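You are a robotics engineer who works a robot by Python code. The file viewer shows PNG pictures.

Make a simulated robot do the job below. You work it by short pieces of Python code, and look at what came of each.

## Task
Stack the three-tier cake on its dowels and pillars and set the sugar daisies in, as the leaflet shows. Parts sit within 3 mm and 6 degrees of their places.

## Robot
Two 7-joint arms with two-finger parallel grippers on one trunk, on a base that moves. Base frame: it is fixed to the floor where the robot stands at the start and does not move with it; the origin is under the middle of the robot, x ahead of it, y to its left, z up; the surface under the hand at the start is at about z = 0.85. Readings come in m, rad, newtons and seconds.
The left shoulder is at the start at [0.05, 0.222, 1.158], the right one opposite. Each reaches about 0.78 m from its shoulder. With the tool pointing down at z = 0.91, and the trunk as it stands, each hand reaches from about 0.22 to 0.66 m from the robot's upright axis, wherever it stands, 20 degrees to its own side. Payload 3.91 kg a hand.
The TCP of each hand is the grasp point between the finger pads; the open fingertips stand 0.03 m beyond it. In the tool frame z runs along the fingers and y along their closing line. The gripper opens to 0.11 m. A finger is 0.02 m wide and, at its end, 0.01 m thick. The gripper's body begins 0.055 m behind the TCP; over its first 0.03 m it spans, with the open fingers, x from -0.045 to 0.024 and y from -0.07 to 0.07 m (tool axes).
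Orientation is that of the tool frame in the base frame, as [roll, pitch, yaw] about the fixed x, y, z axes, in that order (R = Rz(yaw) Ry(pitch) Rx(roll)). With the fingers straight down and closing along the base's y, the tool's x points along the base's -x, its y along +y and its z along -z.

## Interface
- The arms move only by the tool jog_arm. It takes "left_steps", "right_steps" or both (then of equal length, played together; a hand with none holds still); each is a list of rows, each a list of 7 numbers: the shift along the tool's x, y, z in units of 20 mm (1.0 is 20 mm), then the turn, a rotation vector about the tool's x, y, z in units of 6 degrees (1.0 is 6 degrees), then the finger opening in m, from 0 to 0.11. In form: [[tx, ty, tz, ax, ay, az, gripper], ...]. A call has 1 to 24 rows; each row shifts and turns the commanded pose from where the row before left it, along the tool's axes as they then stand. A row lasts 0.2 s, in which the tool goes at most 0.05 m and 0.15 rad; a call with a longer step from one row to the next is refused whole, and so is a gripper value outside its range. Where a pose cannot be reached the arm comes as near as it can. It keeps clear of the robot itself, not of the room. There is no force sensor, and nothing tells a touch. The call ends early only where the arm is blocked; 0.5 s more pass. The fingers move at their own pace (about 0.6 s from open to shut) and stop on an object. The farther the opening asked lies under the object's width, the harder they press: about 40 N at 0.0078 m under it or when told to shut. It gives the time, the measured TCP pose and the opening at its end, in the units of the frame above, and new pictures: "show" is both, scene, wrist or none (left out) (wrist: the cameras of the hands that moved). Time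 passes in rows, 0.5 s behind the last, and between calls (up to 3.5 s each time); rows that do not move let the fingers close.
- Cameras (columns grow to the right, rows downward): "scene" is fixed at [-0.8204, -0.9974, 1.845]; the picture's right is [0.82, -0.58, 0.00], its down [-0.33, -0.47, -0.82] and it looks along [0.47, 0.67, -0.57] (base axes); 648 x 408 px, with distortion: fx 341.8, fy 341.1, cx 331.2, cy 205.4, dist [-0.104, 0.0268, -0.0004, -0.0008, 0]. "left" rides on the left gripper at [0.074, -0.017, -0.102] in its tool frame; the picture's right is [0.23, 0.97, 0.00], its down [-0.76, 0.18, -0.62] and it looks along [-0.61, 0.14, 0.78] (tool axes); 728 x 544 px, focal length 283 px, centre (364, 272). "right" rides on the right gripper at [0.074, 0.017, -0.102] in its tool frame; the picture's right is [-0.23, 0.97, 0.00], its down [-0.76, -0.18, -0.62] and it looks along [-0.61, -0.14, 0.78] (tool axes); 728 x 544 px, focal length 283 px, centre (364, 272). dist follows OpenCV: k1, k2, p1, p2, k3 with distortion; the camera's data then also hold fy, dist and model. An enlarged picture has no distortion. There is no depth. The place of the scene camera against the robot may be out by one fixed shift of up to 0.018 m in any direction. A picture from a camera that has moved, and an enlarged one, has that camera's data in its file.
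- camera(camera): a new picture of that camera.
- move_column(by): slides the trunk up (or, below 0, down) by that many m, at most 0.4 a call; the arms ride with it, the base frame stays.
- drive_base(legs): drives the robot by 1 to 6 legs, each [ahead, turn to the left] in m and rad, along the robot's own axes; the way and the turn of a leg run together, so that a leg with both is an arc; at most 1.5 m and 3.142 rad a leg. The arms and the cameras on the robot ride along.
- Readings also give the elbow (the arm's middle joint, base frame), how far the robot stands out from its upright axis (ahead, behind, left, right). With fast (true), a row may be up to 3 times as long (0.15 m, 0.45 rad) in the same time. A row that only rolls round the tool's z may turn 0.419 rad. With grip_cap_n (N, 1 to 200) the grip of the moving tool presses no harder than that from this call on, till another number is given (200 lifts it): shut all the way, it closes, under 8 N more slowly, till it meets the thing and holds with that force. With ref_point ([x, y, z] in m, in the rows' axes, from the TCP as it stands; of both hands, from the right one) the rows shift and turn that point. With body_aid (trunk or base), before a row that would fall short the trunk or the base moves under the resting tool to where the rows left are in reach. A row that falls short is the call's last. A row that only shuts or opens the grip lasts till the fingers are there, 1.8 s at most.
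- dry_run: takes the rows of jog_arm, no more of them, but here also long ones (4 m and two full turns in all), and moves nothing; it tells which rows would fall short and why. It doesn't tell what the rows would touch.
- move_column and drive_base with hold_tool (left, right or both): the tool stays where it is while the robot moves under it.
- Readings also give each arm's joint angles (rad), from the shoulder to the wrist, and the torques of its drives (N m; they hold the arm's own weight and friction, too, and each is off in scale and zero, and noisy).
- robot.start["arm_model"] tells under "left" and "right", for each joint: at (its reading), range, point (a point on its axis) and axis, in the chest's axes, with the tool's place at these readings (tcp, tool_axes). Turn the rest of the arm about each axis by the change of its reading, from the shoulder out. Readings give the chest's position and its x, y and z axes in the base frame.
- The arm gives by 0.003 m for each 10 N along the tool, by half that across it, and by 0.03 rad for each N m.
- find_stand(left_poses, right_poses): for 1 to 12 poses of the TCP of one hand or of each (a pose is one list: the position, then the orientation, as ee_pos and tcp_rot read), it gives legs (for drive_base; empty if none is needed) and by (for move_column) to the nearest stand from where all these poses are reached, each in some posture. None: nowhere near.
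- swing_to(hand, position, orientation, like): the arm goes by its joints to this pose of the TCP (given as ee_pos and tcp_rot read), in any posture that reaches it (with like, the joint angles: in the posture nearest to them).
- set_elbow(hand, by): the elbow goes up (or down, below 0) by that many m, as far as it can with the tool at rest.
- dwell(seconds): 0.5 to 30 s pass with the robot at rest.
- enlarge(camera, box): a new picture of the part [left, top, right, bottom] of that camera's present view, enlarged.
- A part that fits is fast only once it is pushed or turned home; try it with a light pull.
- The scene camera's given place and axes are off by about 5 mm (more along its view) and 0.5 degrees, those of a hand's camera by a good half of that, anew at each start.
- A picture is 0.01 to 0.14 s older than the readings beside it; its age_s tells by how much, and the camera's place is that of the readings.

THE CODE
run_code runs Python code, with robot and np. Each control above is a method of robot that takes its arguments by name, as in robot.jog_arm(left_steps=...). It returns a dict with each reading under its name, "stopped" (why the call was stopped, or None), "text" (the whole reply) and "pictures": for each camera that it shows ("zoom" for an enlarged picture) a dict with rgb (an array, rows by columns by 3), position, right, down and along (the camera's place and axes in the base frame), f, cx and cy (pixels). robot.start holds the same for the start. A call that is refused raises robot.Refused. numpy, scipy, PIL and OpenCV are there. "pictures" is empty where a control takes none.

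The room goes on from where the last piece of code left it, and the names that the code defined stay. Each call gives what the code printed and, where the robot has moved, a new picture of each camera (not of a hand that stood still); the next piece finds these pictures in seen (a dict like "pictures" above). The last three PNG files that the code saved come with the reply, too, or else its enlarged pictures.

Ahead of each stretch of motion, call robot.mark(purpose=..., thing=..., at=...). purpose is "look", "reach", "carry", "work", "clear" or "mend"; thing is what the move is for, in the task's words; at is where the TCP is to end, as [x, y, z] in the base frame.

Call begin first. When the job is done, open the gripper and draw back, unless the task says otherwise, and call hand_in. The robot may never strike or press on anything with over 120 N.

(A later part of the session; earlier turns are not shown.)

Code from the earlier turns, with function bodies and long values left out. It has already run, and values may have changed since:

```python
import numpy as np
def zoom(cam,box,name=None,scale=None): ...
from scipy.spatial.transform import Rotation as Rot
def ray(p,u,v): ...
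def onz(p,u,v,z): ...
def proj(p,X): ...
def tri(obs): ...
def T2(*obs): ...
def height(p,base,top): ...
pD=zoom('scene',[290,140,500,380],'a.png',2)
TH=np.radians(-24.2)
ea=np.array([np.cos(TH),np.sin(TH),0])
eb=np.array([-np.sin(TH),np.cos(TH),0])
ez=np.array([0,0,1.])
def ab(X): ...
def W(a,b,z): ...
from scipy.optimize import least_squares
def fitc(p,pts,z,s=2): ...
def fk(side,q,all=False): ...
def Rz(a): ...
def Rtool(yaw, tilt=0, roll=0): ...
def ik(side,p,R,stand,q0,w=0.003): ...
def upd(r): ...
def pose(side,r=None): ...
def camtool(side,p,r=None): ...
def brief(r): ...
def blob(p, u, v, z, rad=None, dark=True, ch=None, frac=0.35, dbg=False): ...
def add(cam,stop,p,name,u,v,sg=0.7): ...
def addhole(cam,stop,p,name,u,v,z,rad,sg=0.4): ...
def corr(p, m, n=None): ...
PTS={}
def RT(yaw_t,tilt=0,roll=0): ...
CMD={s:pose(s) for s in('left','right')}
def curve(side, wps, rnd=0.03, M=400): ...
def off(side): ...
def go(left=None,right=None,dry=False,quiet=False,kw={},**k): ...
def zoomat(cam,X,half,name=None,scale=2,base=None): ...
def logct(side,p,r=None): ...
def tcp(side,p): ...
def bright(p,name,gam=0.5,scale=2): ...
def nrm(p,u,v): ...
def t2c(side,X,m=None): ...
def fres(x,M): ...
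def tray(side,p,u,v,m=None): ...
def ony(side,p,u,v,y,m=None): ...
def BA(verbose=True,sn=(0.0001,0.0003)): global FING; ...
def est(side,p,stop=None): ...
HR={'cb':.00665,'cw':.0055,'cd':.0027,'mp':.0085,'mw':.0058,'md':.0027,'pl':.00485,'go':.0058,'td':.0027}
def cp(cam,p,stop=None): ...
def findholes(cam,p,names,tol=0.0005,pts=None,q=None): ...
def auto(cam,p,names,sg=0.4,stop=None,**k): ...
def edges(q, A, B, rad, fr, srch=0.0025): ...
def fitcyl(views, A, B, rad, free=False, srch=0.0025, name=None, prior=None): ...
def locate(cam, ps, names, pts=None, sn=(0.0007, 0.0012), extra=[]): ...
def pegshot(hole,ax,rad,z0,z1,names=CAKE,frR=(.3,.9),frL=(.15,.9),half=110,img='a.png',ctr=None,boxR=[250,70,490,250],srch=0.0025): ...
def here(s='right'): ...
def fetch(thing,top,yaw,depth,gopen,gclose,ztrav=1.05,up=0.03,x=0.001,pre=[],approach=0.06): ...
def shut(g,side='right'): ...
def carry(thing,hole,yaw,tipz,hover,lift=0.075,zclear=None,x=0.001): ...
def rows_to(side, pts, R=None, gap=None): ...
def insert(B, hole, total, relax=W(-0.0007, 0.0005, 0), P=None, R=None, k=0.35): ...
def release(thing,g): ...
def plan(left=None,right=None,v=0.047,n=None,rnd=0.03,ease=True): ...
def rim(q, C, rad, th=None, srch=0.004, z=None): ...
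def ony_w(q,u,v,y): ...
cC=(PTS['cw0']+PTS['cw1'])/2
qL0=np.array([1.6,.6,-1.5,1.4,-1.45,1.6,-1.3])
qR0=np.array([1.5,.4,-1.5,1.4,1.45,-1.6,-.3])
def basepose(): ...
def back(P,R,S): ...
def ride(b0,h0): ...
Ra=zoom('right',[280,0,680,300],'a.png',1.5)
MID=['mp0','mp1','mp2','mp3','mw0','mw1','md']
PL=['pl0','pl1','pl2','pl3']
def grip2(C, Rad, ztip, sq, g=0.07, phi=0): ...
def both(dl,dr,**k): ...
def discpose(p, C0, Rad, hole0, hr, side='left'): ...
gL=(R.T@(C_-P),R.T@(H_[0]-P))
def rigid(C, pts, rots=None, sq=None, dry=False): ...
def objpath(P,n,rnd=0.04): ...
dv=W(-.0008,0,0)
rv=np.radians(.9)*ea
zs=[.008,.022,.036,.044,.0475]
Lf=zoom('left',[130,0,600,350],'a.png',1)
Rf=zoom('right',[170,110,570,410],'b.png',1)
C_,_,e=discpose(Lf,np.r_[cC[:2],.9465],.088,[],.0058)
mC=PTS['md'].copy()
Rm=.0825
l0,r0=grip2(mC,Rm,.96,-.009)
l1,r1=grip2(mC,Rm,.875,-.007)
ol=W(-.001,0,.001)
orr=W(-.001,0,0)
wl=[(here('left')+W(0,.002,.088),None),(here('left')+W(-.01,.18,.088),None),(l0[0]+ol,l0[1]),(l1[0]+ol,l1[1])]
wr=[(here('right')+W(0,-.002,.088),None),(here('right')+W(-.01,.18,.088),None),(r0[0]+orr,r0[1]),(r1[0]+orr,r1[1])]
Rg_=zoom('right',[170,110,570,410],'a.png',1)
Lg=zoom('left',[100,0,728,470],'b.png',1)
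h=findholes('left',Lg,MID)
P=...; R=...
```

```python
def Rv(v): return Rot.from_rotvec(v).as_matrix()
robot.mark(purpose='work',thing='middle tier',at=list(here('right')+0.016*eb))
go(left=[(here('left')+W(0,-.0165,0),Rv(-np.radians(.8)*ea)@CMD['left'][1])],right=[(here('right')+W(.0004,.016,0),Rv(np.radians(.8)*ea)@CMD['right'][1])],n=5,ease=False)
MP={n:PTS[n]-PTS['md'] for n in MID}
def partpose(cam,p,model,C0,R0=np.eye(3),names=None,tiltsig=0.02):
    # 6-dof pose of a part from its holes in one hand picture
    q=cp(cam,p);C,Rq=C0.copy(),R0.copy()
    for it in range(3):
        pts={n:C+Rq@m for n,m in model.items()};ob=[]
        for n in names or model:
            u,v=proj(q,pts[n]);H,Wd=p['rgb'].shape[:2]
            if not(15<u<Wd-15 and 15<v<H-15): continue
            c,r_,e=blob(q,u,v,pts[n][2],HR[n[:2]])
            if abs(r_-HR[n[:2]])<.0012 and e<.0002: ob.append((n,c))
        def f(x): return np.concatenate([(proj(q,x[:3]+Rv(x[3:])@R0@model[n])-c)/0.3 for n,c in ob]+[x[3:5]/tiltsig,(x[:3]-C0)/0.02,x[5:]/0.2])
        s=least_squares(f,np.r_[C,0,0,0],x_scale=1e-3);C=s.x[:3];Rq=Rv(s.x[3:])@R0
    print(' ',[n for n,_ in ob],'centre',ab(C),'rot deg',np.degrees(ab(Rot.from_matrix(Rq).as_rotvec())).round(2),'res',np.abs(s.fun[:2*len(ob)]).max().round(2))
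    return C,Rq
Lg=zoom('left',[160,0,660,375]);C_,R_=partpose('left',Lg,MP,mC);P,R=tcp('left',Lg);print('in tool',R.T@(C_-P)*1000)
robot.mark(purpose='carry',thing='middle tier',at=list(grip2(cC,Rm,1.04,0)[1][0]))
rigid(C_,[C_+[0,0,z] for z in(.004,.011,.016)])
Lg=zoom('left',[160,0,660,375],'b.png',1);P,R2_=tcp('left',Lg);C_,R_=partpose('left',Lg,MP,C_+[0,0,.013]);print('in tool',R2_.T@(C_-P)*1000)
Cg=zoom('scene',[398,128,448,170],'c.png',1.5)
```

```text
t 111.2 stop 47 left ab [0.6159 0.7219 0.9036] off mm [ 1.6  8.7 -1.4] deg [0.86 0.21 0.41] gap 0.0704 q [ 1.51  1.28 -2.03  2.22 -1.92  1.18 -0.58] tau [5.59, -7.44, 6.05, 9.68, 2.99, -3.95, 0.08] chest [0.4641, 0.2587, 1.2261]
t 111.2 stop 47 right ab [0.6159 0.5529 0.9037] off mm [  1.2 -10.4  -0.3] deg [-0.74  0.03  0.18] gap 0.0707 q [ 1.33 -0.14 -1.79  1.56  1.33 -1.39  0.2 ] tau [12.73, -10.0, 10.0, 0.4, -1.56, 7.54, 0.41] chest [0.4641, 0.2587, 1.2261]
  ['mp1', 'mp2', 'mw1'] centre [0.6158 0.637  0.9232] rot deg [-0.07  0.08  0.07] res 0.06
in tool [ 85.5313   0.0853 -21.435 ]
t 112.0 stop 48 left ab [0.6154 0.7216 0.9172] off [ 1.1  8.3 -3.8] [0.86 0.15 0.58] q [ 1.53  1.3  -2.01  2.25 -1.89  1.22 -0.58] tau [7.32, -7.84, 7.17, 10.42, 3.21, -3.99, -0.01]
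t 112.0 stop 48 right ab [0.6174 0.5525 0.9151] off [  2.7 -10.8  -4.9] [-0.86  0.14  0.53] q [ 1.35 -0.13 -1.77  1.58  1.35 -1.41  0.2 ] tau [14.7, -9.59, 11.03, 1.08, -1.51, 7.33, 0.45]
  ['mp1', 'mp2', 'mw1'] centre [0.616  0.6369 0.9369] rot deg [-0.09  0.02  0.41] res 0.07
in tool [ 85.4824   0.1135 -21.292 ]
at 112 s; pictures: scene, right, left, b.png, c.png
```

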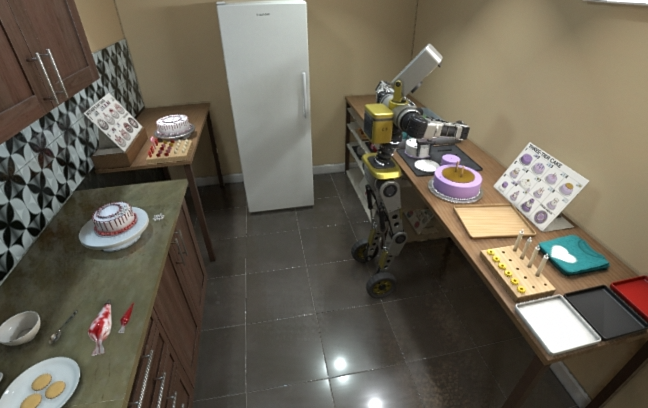

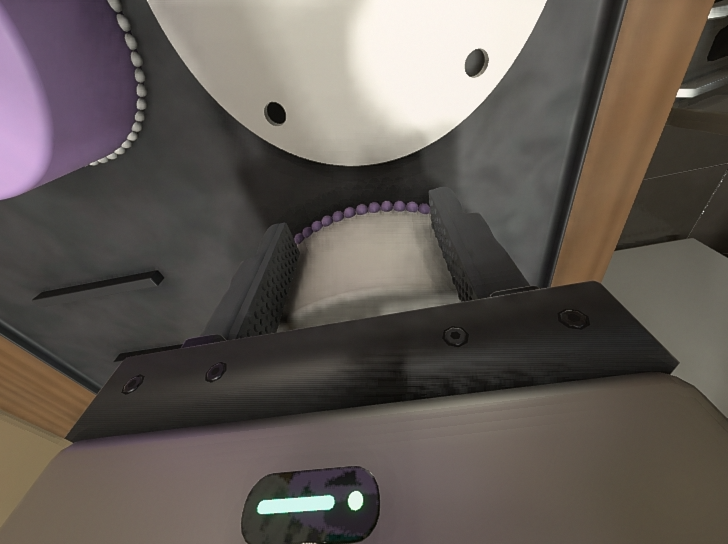

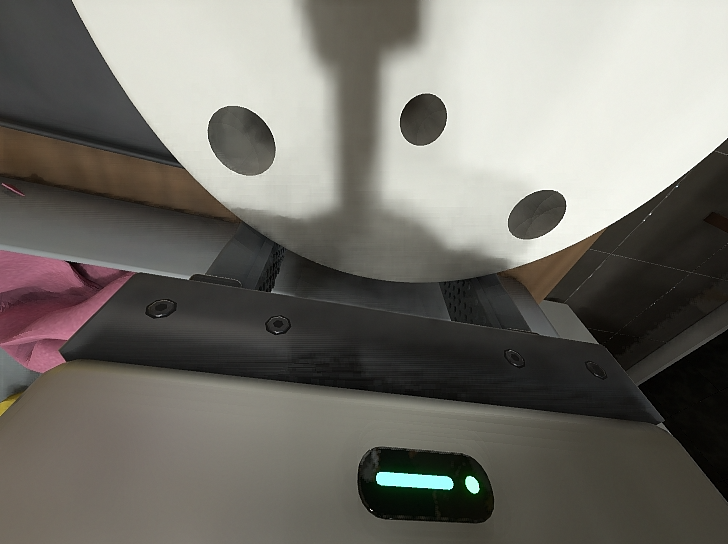

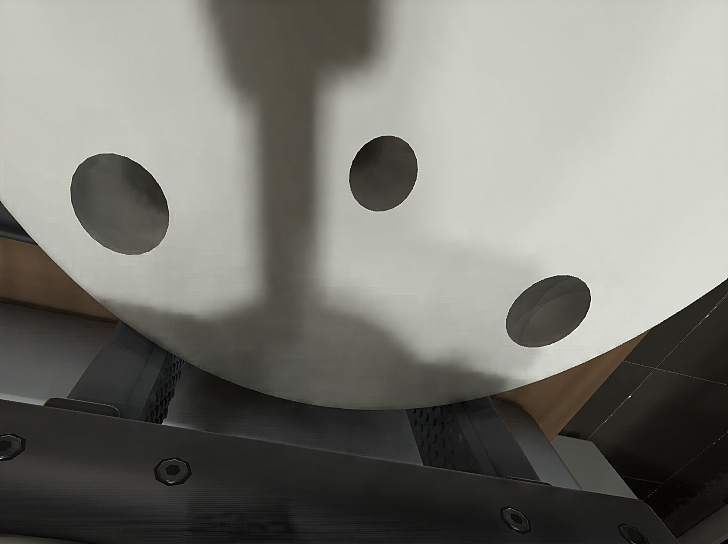

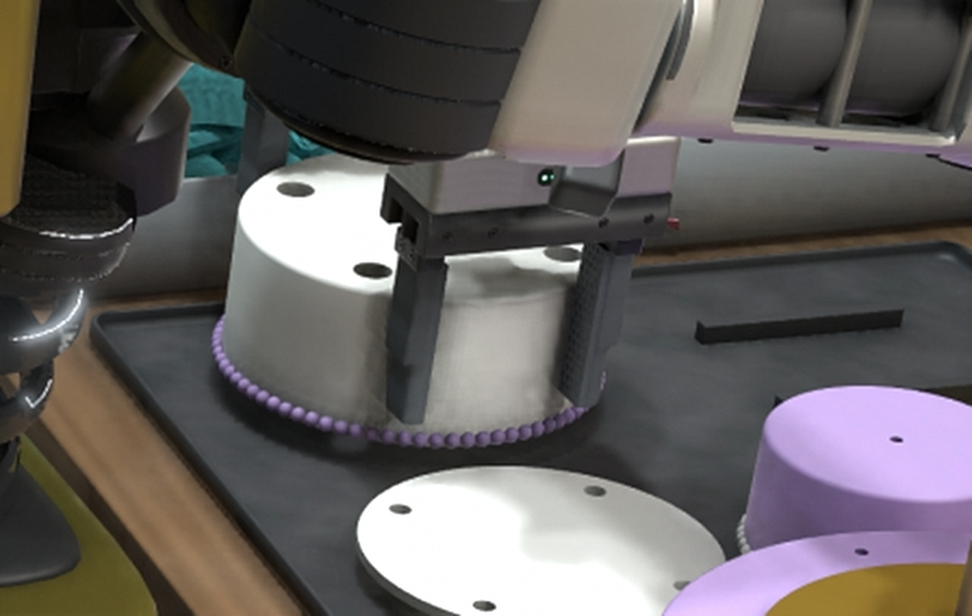

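```python
Cd=zoom('scene',[440,155,480,185],'a.png',1.5)
q=cp('scene',Cd);print(proj(q,[W(.6468,.162,1.0125),W(.647,.2181,1.0125)])*1.5)
print('dowel1 from left',ab(onz(cp('left',Lf,45),509,106,1.0125)))
mL=(R2_.T@(C_-P),R2_.T@R_)
DT=W(.6468,.1898,1.0125)
pts,u=objpath([C_,C_+[0,0,.085],W(.628,.48,1.11),W(.6467,.21,1.118),DT+[0,0,.105],DT+[0,0,.08]],24,0.022)
rots=[np.radians(.2)*x*ez for x in u]
rigid(C_,pts,rots,dry=True);print(np.linalg.norm(np.diff(pts,axis=0),axis=1).max())
```

```text
[[555.2885 226.6605]
 [446.349  130.1085]]
dowel1 from left [0.6459 0.2187 1.0125]
24 every row is in reach
0.028734349747086923
at 112 s; pictures: scene, a.png
```

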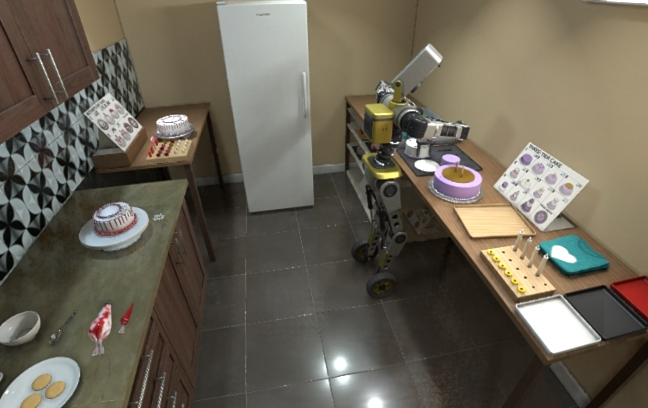

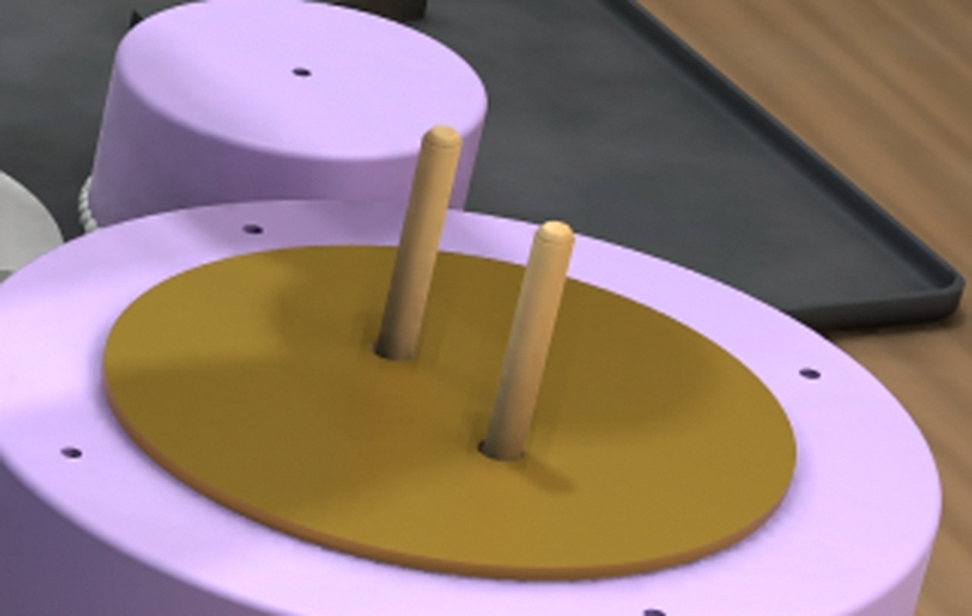

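```python
DT=W(.6465,.1902,1.0125)
pts,u=objpath([C_,C_+[0,0,.085],W(.628,.48,1.11),W(.6465,.21,1.118),DT+[0,0,.105],DT+[0,0,.08]],24,0.022)
rigid(C_,pts,[np.radians(.7)*x*ez for x in u])
Lg=zoom('left',[160,0,660,375],'a.png',1);P,R=tcp('left',Lg);C_,R_=partpose('left',Lg,MP,P+R@mL[0],R@mL[1]);print('in tool',R.T@(C_-P)*1000)
Rg_=zoom('right',[200,40,560,310],'b.png',1.5);Cg=zoom('scene',[425,140,495,200],'c.png',2)
print('hole bottoms',ab(C_+R_@(MP['mw0']-[0,0,.07])),ab(C_+R_@(MP['mw1']-[0,0,.07])))
Pr,Rr=tcp('right',Rg_);print('hands',ab(P),ab(Pr))
q=cp('right',Rg_);c,r_,e=blob(q,*proj(q,PTS['cd3']),.9425,.0027);print('cd3 seen - known',ab(onz(q,*c,.9425)-PTS['cd3'])*1000)
```

```text
t 117.2 stop 49 left ab [0.6467 0.2733 1.0728] off [ 2.9  6.8 -3.8] [ 0.74  0.33 -0.41] q [ 1.78 -0.26 -1.66  1.41 -1.35  1.47  0.05] tau [11.28, -5.75, 11.98, -2.86, -0.53, -5.29, 0.37]
t 117.2 stop 49 right ab [0.6478 0.1052 1.0722] off [  1.7 -11.4  -3.4] [-1.14 -0.22 -0.46] q [ 1.43  1.46 -1.3   2.24  1.64 -1.69 -0.76] tau [8.6, -8.51, 5.84, 6.21, 5.01, 6.45, 0.39]
  ['mp1', 'mp2', 'mw1'] centre [0.6468 0.1909 1.0936] rot deg [-0.36  0.04  0.2 ] res 0.04
in tool [ 85.2801   0.1297 -21.4634]
hole bottoms [0.6464 0.1624 1.0238] [0.6471 0.2185 1.0234]
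hands [0.6464 0.2761 1.0719] [0.6469 0.1067 1.0729]
cd3 seen - known [0.038  0.924  0.0012]
at 117 s; pictures: scene, right, left, a.png, b.png, c.png
```

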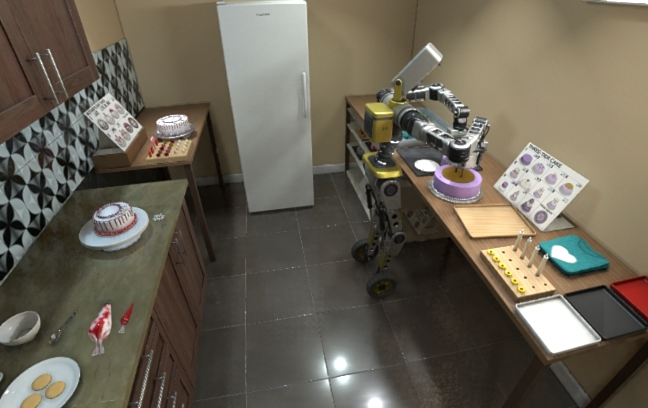

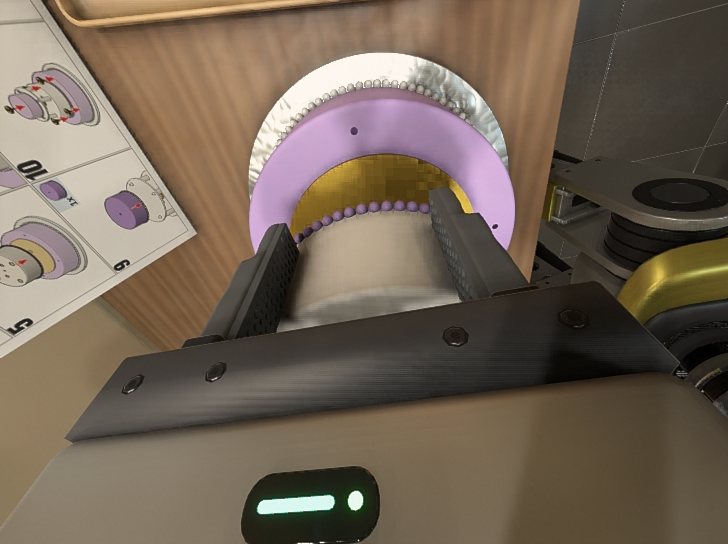

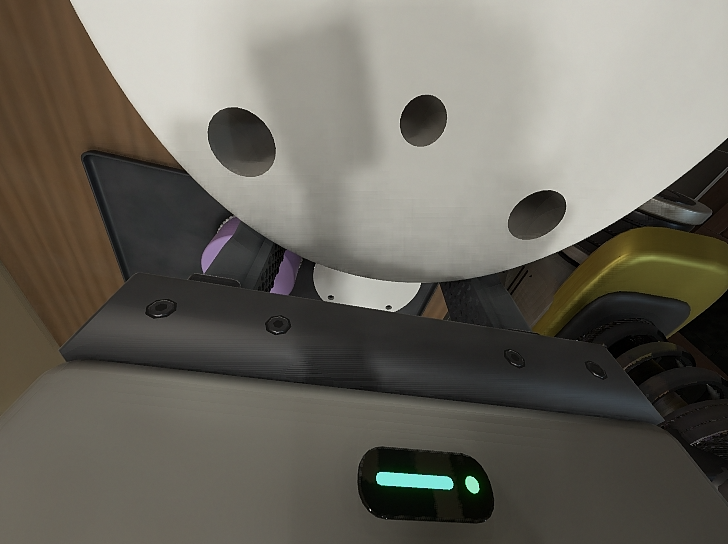

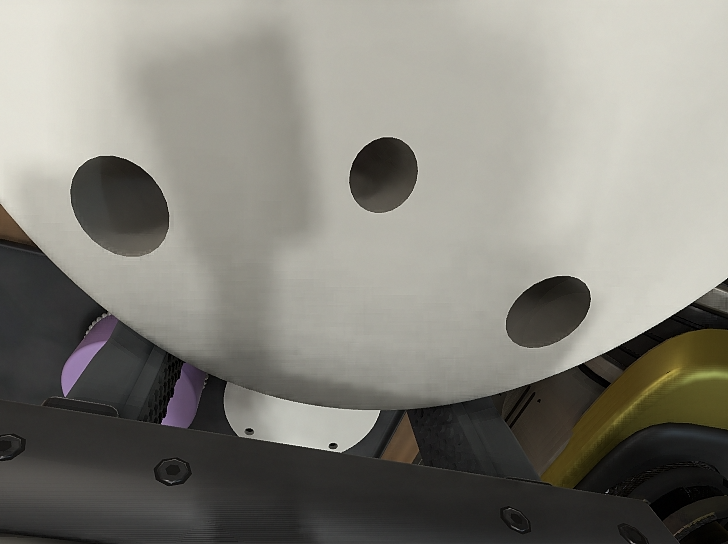

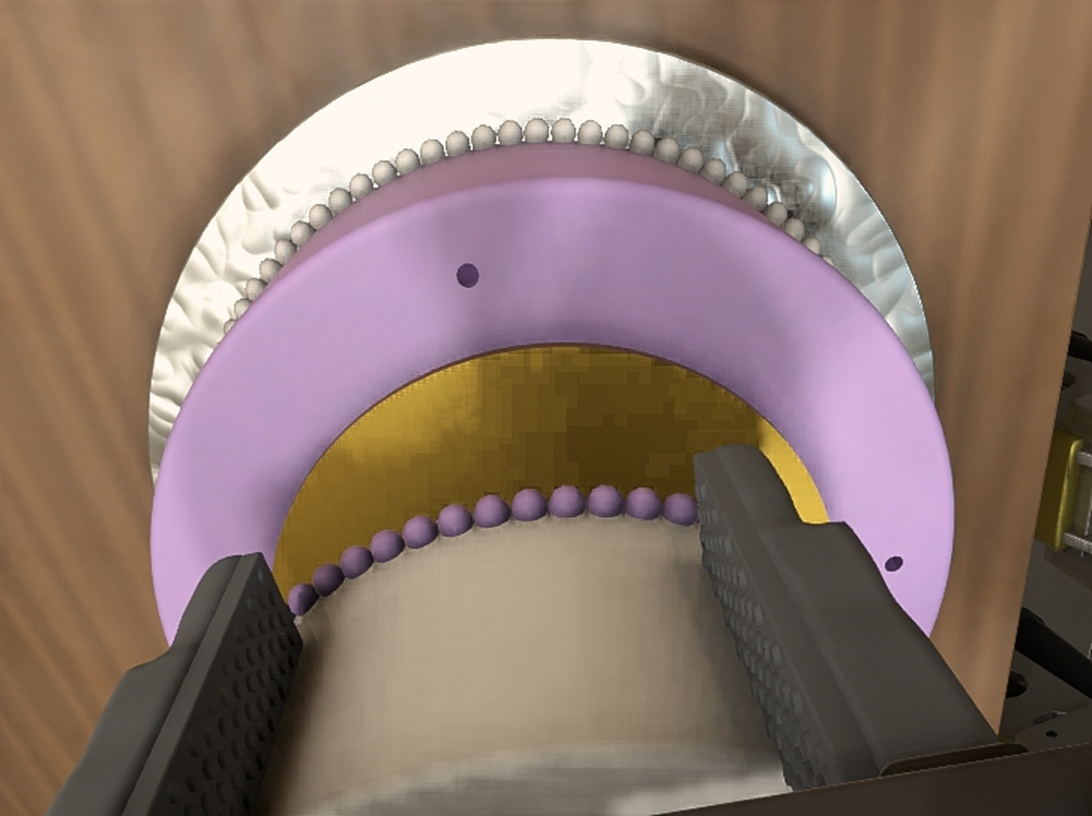

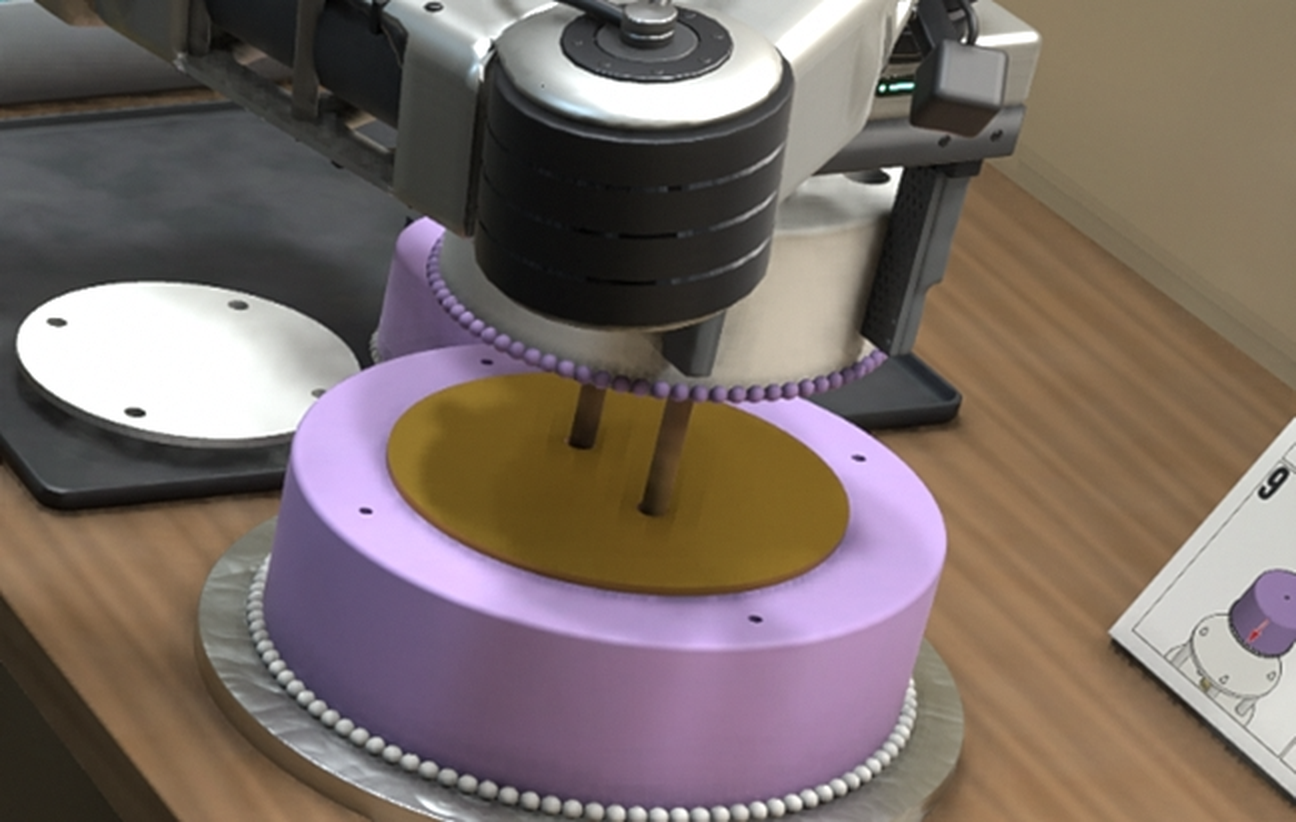

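```python
dv=W(-.0007,-.0003,0);rv=np.radians(.6)*ez+np.radians(.25)*ea
rigid(C_,[C_+dv-[0,0,z] for z in(.005,.009,.013,.019,.027)],[rv]*5)
z0=C_[2]
Lg=zoom('left',[160,0,660,375]);P,R=tcp('left',Lg);C_,R_=partpose('left',Lg,MP,P+R@mL[0],R@mL[1]);print('in tool',R.T@(C_-P)*1000)
assert z0-C_[2]>0.023
D=C_[2]-1.0168+0.003
rigid(C_,[C_+W(-.0003,0,-D*f) for f in(.15,.4,.65,.83,.94,1)])
Lg=zoom('left',[160,0,660,375],'a.png',1);P,R=tcp('left',Lg);C_,R_=partpose('left',Lg,MP,P+R@mL[0],R@mL[1]);print('in tool',R.T@(C_-P)*1000)
Cg=zoom('scene',[425,145,495,200],'c.png',2)
```

```text
t 118.6 stop 50 left ab [0.6455 0.2737 1.0437] off [ 3.2  7.4 -6.2] [ 0.54  0.28 -0.15] q [ 1.73 -0.26 -1.7   1.42 -1.38  1.42  0.08] tau [11.9, -7.82, 13.43, -3.3, -0.59, -5.53, 0.23]
t 118.6 stop 50 right ab [0.6477 0.105  1.0458] off [  1.5 -11.3  -2.4] [-1.22  0.07 -0.14] q [ 1.36  1.47 -1.34  2.24  1.57 -1.61 -0.79] tau [8.13, -8.39, 5.29, 6.95, 5.06, 6.34, 0.32]
  ['mp1', 'mp2', 'mw1'] centre [0.6455 0.1898 1.0668] rot deg [-0.23  0.03  0.92] res 0.06
in tool [ 85.2864   0.1186 -21.3664]
t 120.0 stop 51 left ab [0.6461 0.2731 0.995 ] off [ 4.1  6.8 -1.9] [ 0.55  0.22 -0.15] q [ 1.65 -0.28 -1.8   1.4  -1.45  1.34  0.08] tau [10.49, -8.16, 11.25, -2.53, -0.55, -5.06, 0.22]
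t 120.0 stop 51 right ab [0.6487 0.1042 0.9957] off [  2.9 -12.2   0.5] [-1.11 -0.05 -0.43] q [ 1.24  1.46 -1.41  2.23  1.44 -1.47 -0.78] tau [6.38, -7.16, 4.01, 8.58, 5.02, 5.55, 0.14]
  ['mp1', 'mp2', 'mw1'] centre [0.6455 0.1904 1.0168] rot deg [-0.22  0.03  0.94] res 0.04
in tool [ 85.2996   0.1081 -21.3916]
at 120 s; pictures: scene, right, left, a.png, c.png
```

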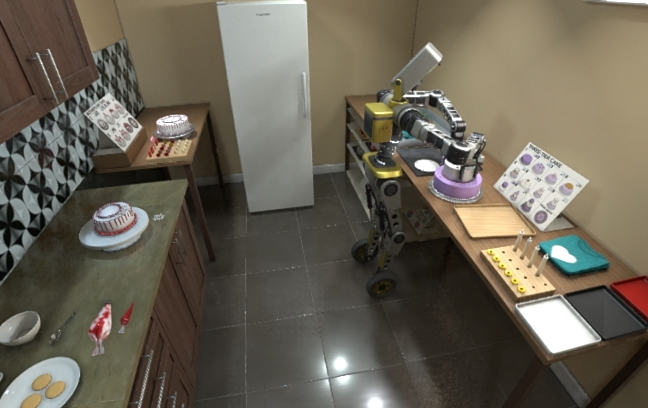

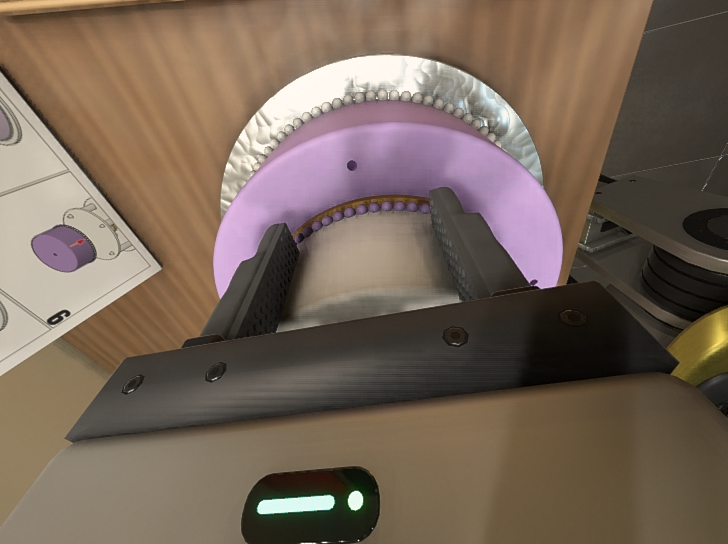

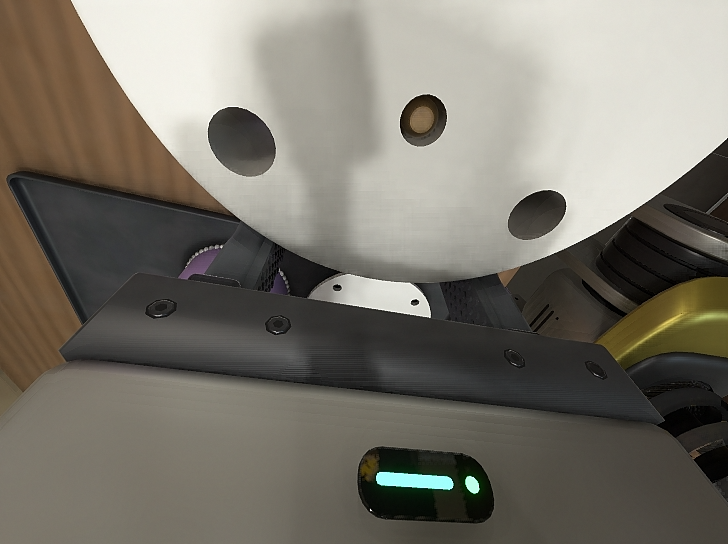

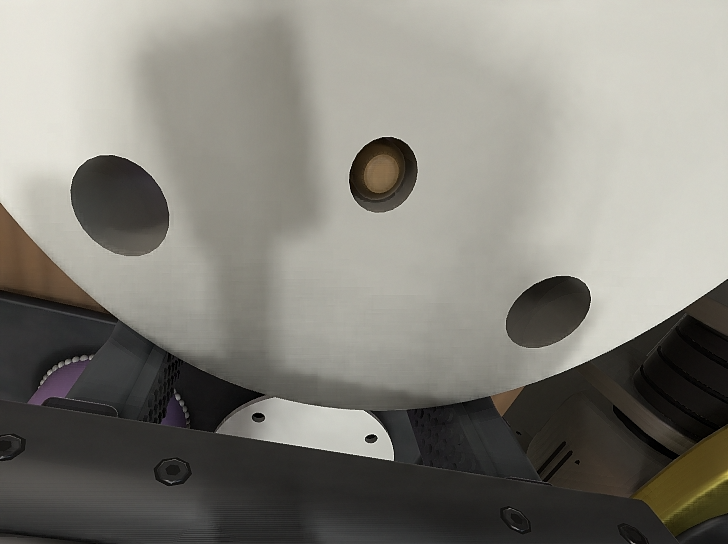

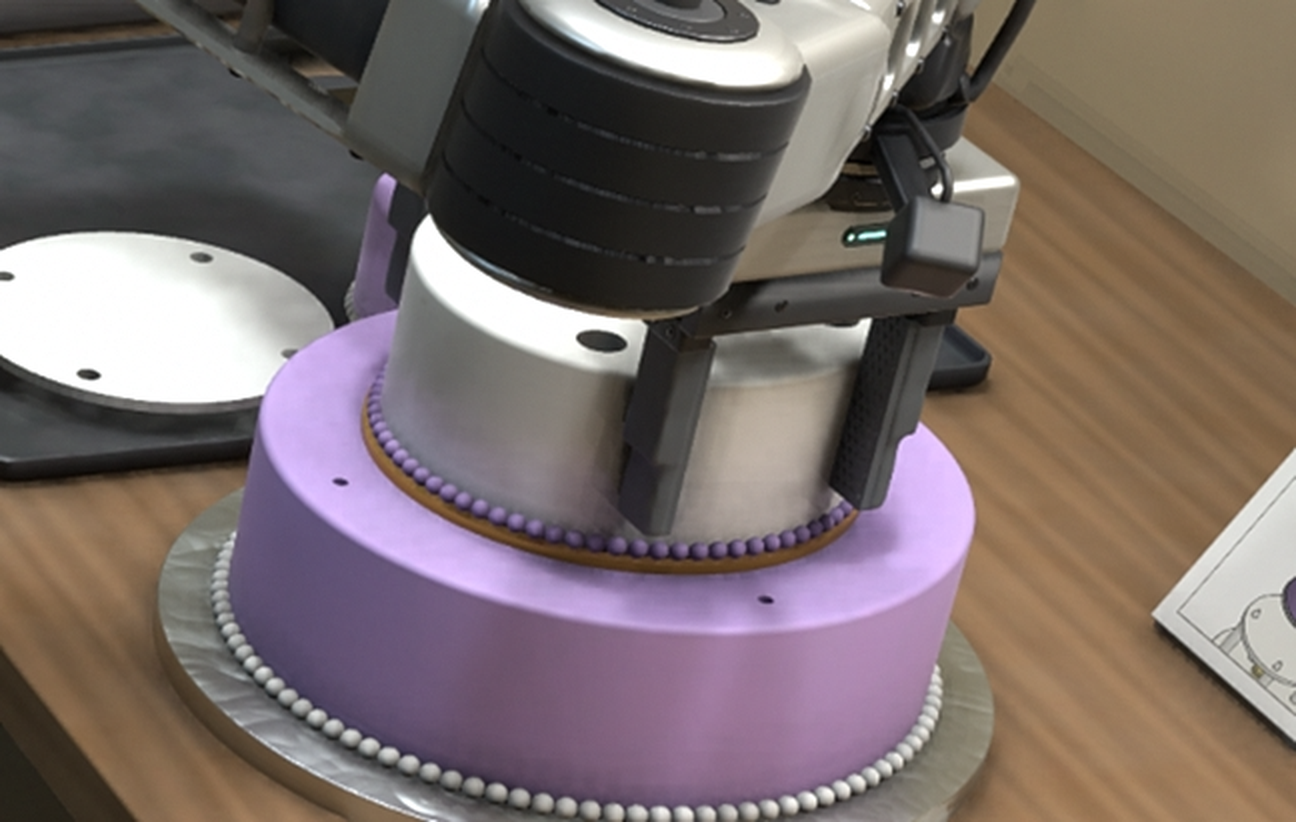

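```python
pC_=np.mean([PTS[n] for n in PL],0);tC=PTS['td']
for (a,b,h) in [(0.24,0.14,20),(0.24,0.15,16)]:
    P=W(a,b,0);st=(P[0],P[1],TH+np.radians(h),1.228);print('stand',a,b,h)
    qr0=np.array([1.4,1.7,-1.6,1.4,1.5,-1.3,-1.])
    for n,pp,Rr,q0 in [('d5',W(.51,-.564,.913),RT(90),qr0),('d3t',W(.511,-.49,.913),RT(90,18),qr0),('d0t',W(.512,-.364,.913),RT(90,18),qr0),('p0',W(.627,-.36,.985),RT(30),qr0),('p3',W(.625,-.511,.985),RT(30),qr0),('p3up',W(.625,-.511,1.1),RT(30),qr0),
        ('pil',W(.69,.235,1.17),RT(40),qR0),('pil',W(.60,.145,1.17),RT(40),qR0),('topd',W(.647,.19,1.21),RT(60),qR0),('cd0',W(.53,.19,.975),RT(0,18),qR0),('cd2',W(.764,.19,.975),RT(180,18),qR0-[0,0,0,0,0,0,2]),('cd3',W(.647,.073,.975),RT(90,18),qR0),('cd1',W(.644,.307,.975),RT(-75,18),np.array([1.75,0,-1.1,1.1,2.1,-1.5,2.5])),
        ('plate',)+grip2(pC_,.076,.8615,0,.06)[1][:2]+(qR0,),('plateup',)+grip2(cC,.076,1.11,0,.06)[1][:2]+(qR0,)]:
        q,e,el=ik('right',pp,Rr,st,q0);print(' R',n,q.round(2),round(e,4),ab(el).round(2))
    for n,pp,Rr in [('obs',W(.55,.46,1.09),RT(108,-75)),('plate',)+grip2(pC_,.076,.8615,0,.06)[0][:2],('plateup',)+grip2(cC,.076,1.11,0,.06)[0][:2],('top',tC*[1,1,0]+[0,0,.9],RT(90)),('topup',W(.647,.19,1.15),RT(90))]:
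        q,e,el=ik('left',pp,Rr,st,qL0);print(' L',n,q.round(2),round(e,4),ab(el).round(2))
lf=tri([(cp('scene',pD),1100/2,5/2),(cp('right',Ra,37),0,0)]);q=cp('scene',pD)
print('leaflet foot',ab(onz(q,971/2,157/2,.852)),ab(onz(q,1145/2,308/2,.852)))
```

```text
stand 0.24 0.14 20
 R d5 [ 1.8   2.07 -2.09  0.88  1.69 -1.26 -2.41] 0.0002 [ 0.34 -0.35  1.19]
 R d3t [ 1.86  2.13 -2.07  0.98  1.81 -1.5  -2.38] 0.0002 [ 0.33 -0.34  1.18]
 R d0t [ 1.62  2.32 -2.02  1.68  1.81 -1.26 -1.96] 0.0001 [ 0.26 -0.33  1.21]
 R p0 [ 1.39  2.04 -1.66  1.73  1.61 -1.31 -0.49] 0.0001 [ 0.35 -0.35  1.25]
 R p3 [ 1.46  1.88 -1.74  1.02  1.74 -1.36 -1.07] 0.0 [ 0.39 -0.35  1.23]
 R p3up [ 1.4   1.9  -1.27  1.01  1.54 -1.72 -1.06] 0.0001 [ 0.39 -0.35  1.25]
 R pil [ 1.76  0.38 -1.4   1.51  1.74 -1.82  0.82] 0.0001 [ 0.66 -0.04  1.29]
 R pil [ 1.87  0.68 -1.43  2.06  1.94 -1.75  1.08] 0.0001 [ 0.64 -0.14  1.3 ]
 R topd [ 1.86  0.51 -1.36  1.73  1.89 -1.87  0.6 ] 0.0001 [ 0.65 -0.08  1.31]
 R cd0 [ 1.13  0.35 -1.51  2.31  0.93 -1.96  2.17] 0.0002 [ 0.64 -0.04  1.11]
 R cd2 [ 1.37  0.39 -1.45  1.07  1.66 -1.68 -2.11] 0.0 [ 0.66 -0.05  1.17]
 R cd3 [ 1.29  1.19 -1.53  2.2   1.42 -1.15 -0.22] 0.0001 [ 0.57 -0.26  1.19]
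 R cd1 [ 1.49 -0.04 -1.71  1.25  1.48 -1.72  2.95] 0.0004 [0.63 0.08 1.2 ]
 R plate [ 1.23 -0.11 -1.64  1.17  1.27 -1.42  0.09] 0.0 [0.61 0.09 1.13]
 R plateup [ 1.69  0.81 -1.35  2.03  1.78 -1.81  0.03] 0.0 [ 0.64 -0.17  1.26]
 L obs [ 1.14  1.27 -1.34  1.78 -0.38  1.07 -1.61] 0.0001 [0.21 0.66 1.19]
 L plate [ 1.31  0.82 -1.68  1.55 -1.75  1.27 -1.15] 0.0 [0.34 0.63 1.17]
 L plateup [ 1.78  0.18 -1.5   1.49 -1.37  1.69 -0.59] 0.0 [0.47 0.5  1.29]
 L top [ 1.35  0.17 -1.65  0.75 -1.64  1.33 -1.32] 0.0001 [0.47 0.49 1.16]
 L topup [ 1.81 -0.05 -1.49  1.34 -1.35  1.69 -0.5 ] 0.0001 [0.49 0.43 1.3 ]
stand 0.24 0.15 16
 R d5 [ 1.83  1.95 -2.18  0.83  1.76 -1.24 -2.41] 0.0003 [ 0.34 -0.35  1.19]
 R d3t [ 1.89  2.01 -2.16  0.93  1.87 -1.48 -2.38] 0.0002 [ 0.33 -0.34  1.18]
 R d0t [ 1.61  2.2  -2.03  1.64  1.83 -1.25 -1.95] 0.0001 [ 0.26 -0.34  1.21]
 R p0 [ 1.39  1.93 -1.63  1.69  1.61 -1.33 -0.5 ] 0.0 [ 0.35 -0.35  1.24]
 R p3 [ 1.43  1.76 -1.71  0.94  1.76 -1.36 -1.08] 0.0001 [ 0.4  -0.34  1.23]
 R p3up [ 1.48  1.76 -1.26  0.94  1.45 -1.76 -1.08] 0.0001 [ 0.39 -0.34  1.24]
 R pil [ 1.76  0.31 -1.4   1.46  1.73 -1.82  0.77] 0.0001 [ 0.64 -0.04  1.29]
 R pil [ 1.86  0.63 -1.42  2.03  1.93 -1.75  1.03] 0.0001 [ 0.62 -0.14  1.3 ]
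 R topd [ 1.86  0.45 -1.36  1.69  1.88 -1.87  0.55] 0.0001 [ 0.63 -0.08  1.31]
 R cd0 [ 1.11  0.33 -1.5   2.29  0.91 -1.96  2.1 ] 0.0002 [ 0.62 -0.05  1.1 ]
 R cd2 [ 1.38  0.29 -1.45  0.98  1.64 -1.7  -2.17] 0.0 [ 0.64 -0.03  1.17]
 R cd3 [ 1.28  1.11 -1.51  2.15  1.44 -1.17 -0.27] 0.0001 [ 0.56 -0.26  1.19]
 R cd1 [ 1.58 -0.12 -1.84  1.21  1.6  -1.63  2.91] 0.0 [0.62 0.08 1.22]
 R plate [ 1.23 -0.17 -1.65  1.14  1.27 -1.42  0.05] 0.0 [0.59 0.09 1.13]
 R plateup [ 1.68  0.75 -1.35  1.99  1.77 -1.81 -0.02] 0.0 [ 0.62 -0.17  1.26]
 L obs [ 1.22  1.39 -1.47  1.87 -0.31  1.01 -1.67] 0.0001 [0.21 0.67 1.2 ]
 L plate [ 1.3   0.92 -1.68  1.64 -1.77  1.26 -1.09] 0.0001 [0.35 0.64 1.17]
 L plateup [ 1.78  0.25 -1.51  1.56 -1.37  1.69 -0.52] 0.0001 [0.49 0.51 1.29]
 L top [ 1.35  0.3  -1.65  0.92 -1.65  1.32 -1.22] 0.0001 [0.48 0.52 1.16]
 L topup [ 1.82  0.01 -1.49  1.4  -1.34  1.69 -0.44] 0.0001 [0.51 0.44 1.3 ]
leaflet foot [0.8858 0.1717 0.852 ] [ 0.8809 -0.2439  0.852 ]
at 120 s; pictures: none, as the robot has not moved
```

```python
S3=(W(.235,.14,0),TH+np.radians(17))
pl_,Rl_=back(W(.55,.46,1.10),RT(108,-74),S3);print(ab(pl_))
robot.mark(purpose='clear',thing='middle tier',at=list(W(.63,.07,1.10)))
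go(left=[(here('left')+W(.002,.017,0),RT(91))],right=[(here('right')+W(.001,-.021,0),RT(91))],n=3)
wl=[(here('left')+W(0,.02,.04),None),(W(.66,.42,1.10),RT(91,-15),0.11),(pl_,Rl_,0.11)]
wr=[(here('right')+W(0,-.012,.05),None),(W(.63,.06,1.10),RT(85),0.05)]
go(left=wl,right=wr,dry=True,rnd=0.015)
go(left=wl,right=wr,rnd=0.015)
MIDC=[n+'@c' for n in MID]
for n in MID: PTS[n+'@c']=C_+R_@MP[n]
Rh=zoom('right',[220,60,560,315],'a.png',1.5);Lh=zoomat('left',C_,90,'b.png',1.5);Ch=zoom('scene',[425,145,495,200],'c.png',2)
auto('right',Rh,MIDC+['cd0','cd1','cd2','cd3']);auto('left',Lh,MIDC+['cd0','cd1','cd2']);auto('scene',Ch,MIDC+['cd0','cd3'],sg=.6)
```

```text
[0.7066 0.6513 1.1   ]
t 121.0 stop 52 left ab [0.646  0.2814 0.9942] off mm [ 2.  -1.9 -2.7] deg [-0.23  0.32  0.04] gap 0.07 q [ 1.65 -0.25 -1.8   1.44 -1.46  1.33  0.09] tau [11.99, 0.6, 5.76, -0.53, 0.03, -0.01, -0.02] chest [0.4661, 0.258, 1.2306]
t 121.0 stop 52 right ab [0.6478 0.0947 0.9961] off mm [ 1.  -0.7  0.9] deg [-0.06  0.09 -0.02] gap 0.0697 q [ 1.24  1.48 -1.4   2.22  1.45 -1.46 -0.82] tau [6.43, 2.88, 4.12, 1.28, 0.0, 0.0, -0.07] chest [0.4661, 0.258, 1.2306]
14 rows; every row is in reach
t 124.2 stop 53 left ab [0.7072 0.6497 1.0988] off mm [ 0.6 -1.6 -1.2] deg [ 0.14  0.19 -0.05] gap 0.1095 q [ 1.09  1.33 -1.28  1.81 -0.39  1.07 -1.57] tau [8.51, 3.31, 6.08, 0.89, 0.75, 0.05, 0.06] chest [0.4639, 0.258, 1.231]
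t 124.2 stop 53 right ab [0.6314 0.0588 1.1002] off mm [ 1.4 -1.2  0.2] deg [-0.12 -0.02 -0.03] gap 0.0508 q [ 1.42  1.61 -1.2   2.2   1.71 -1.75 -0.85] tau [5.33, 1.58, 4.12, -0.41, 0.03, 0.11, -0.09] chest [0.4639, 0.258, 1.231]
right ['mp3@c', 'mw0@c', 'cd0', 'cd3']
left ['mp0@c', 'mp1@c', 'mp2@c', 'mp3@c', 'mw0@c', 'mw1@c', 'md@c', 'cd0', 'cd2']
scene ['mp0@c', 'mp2@c', 'mp3@c', 'mw0@c', 'md@c', 'cd0', 'cd3']
at 124 s; pictures: scene, right, left, a.png, b.png, c.png
```

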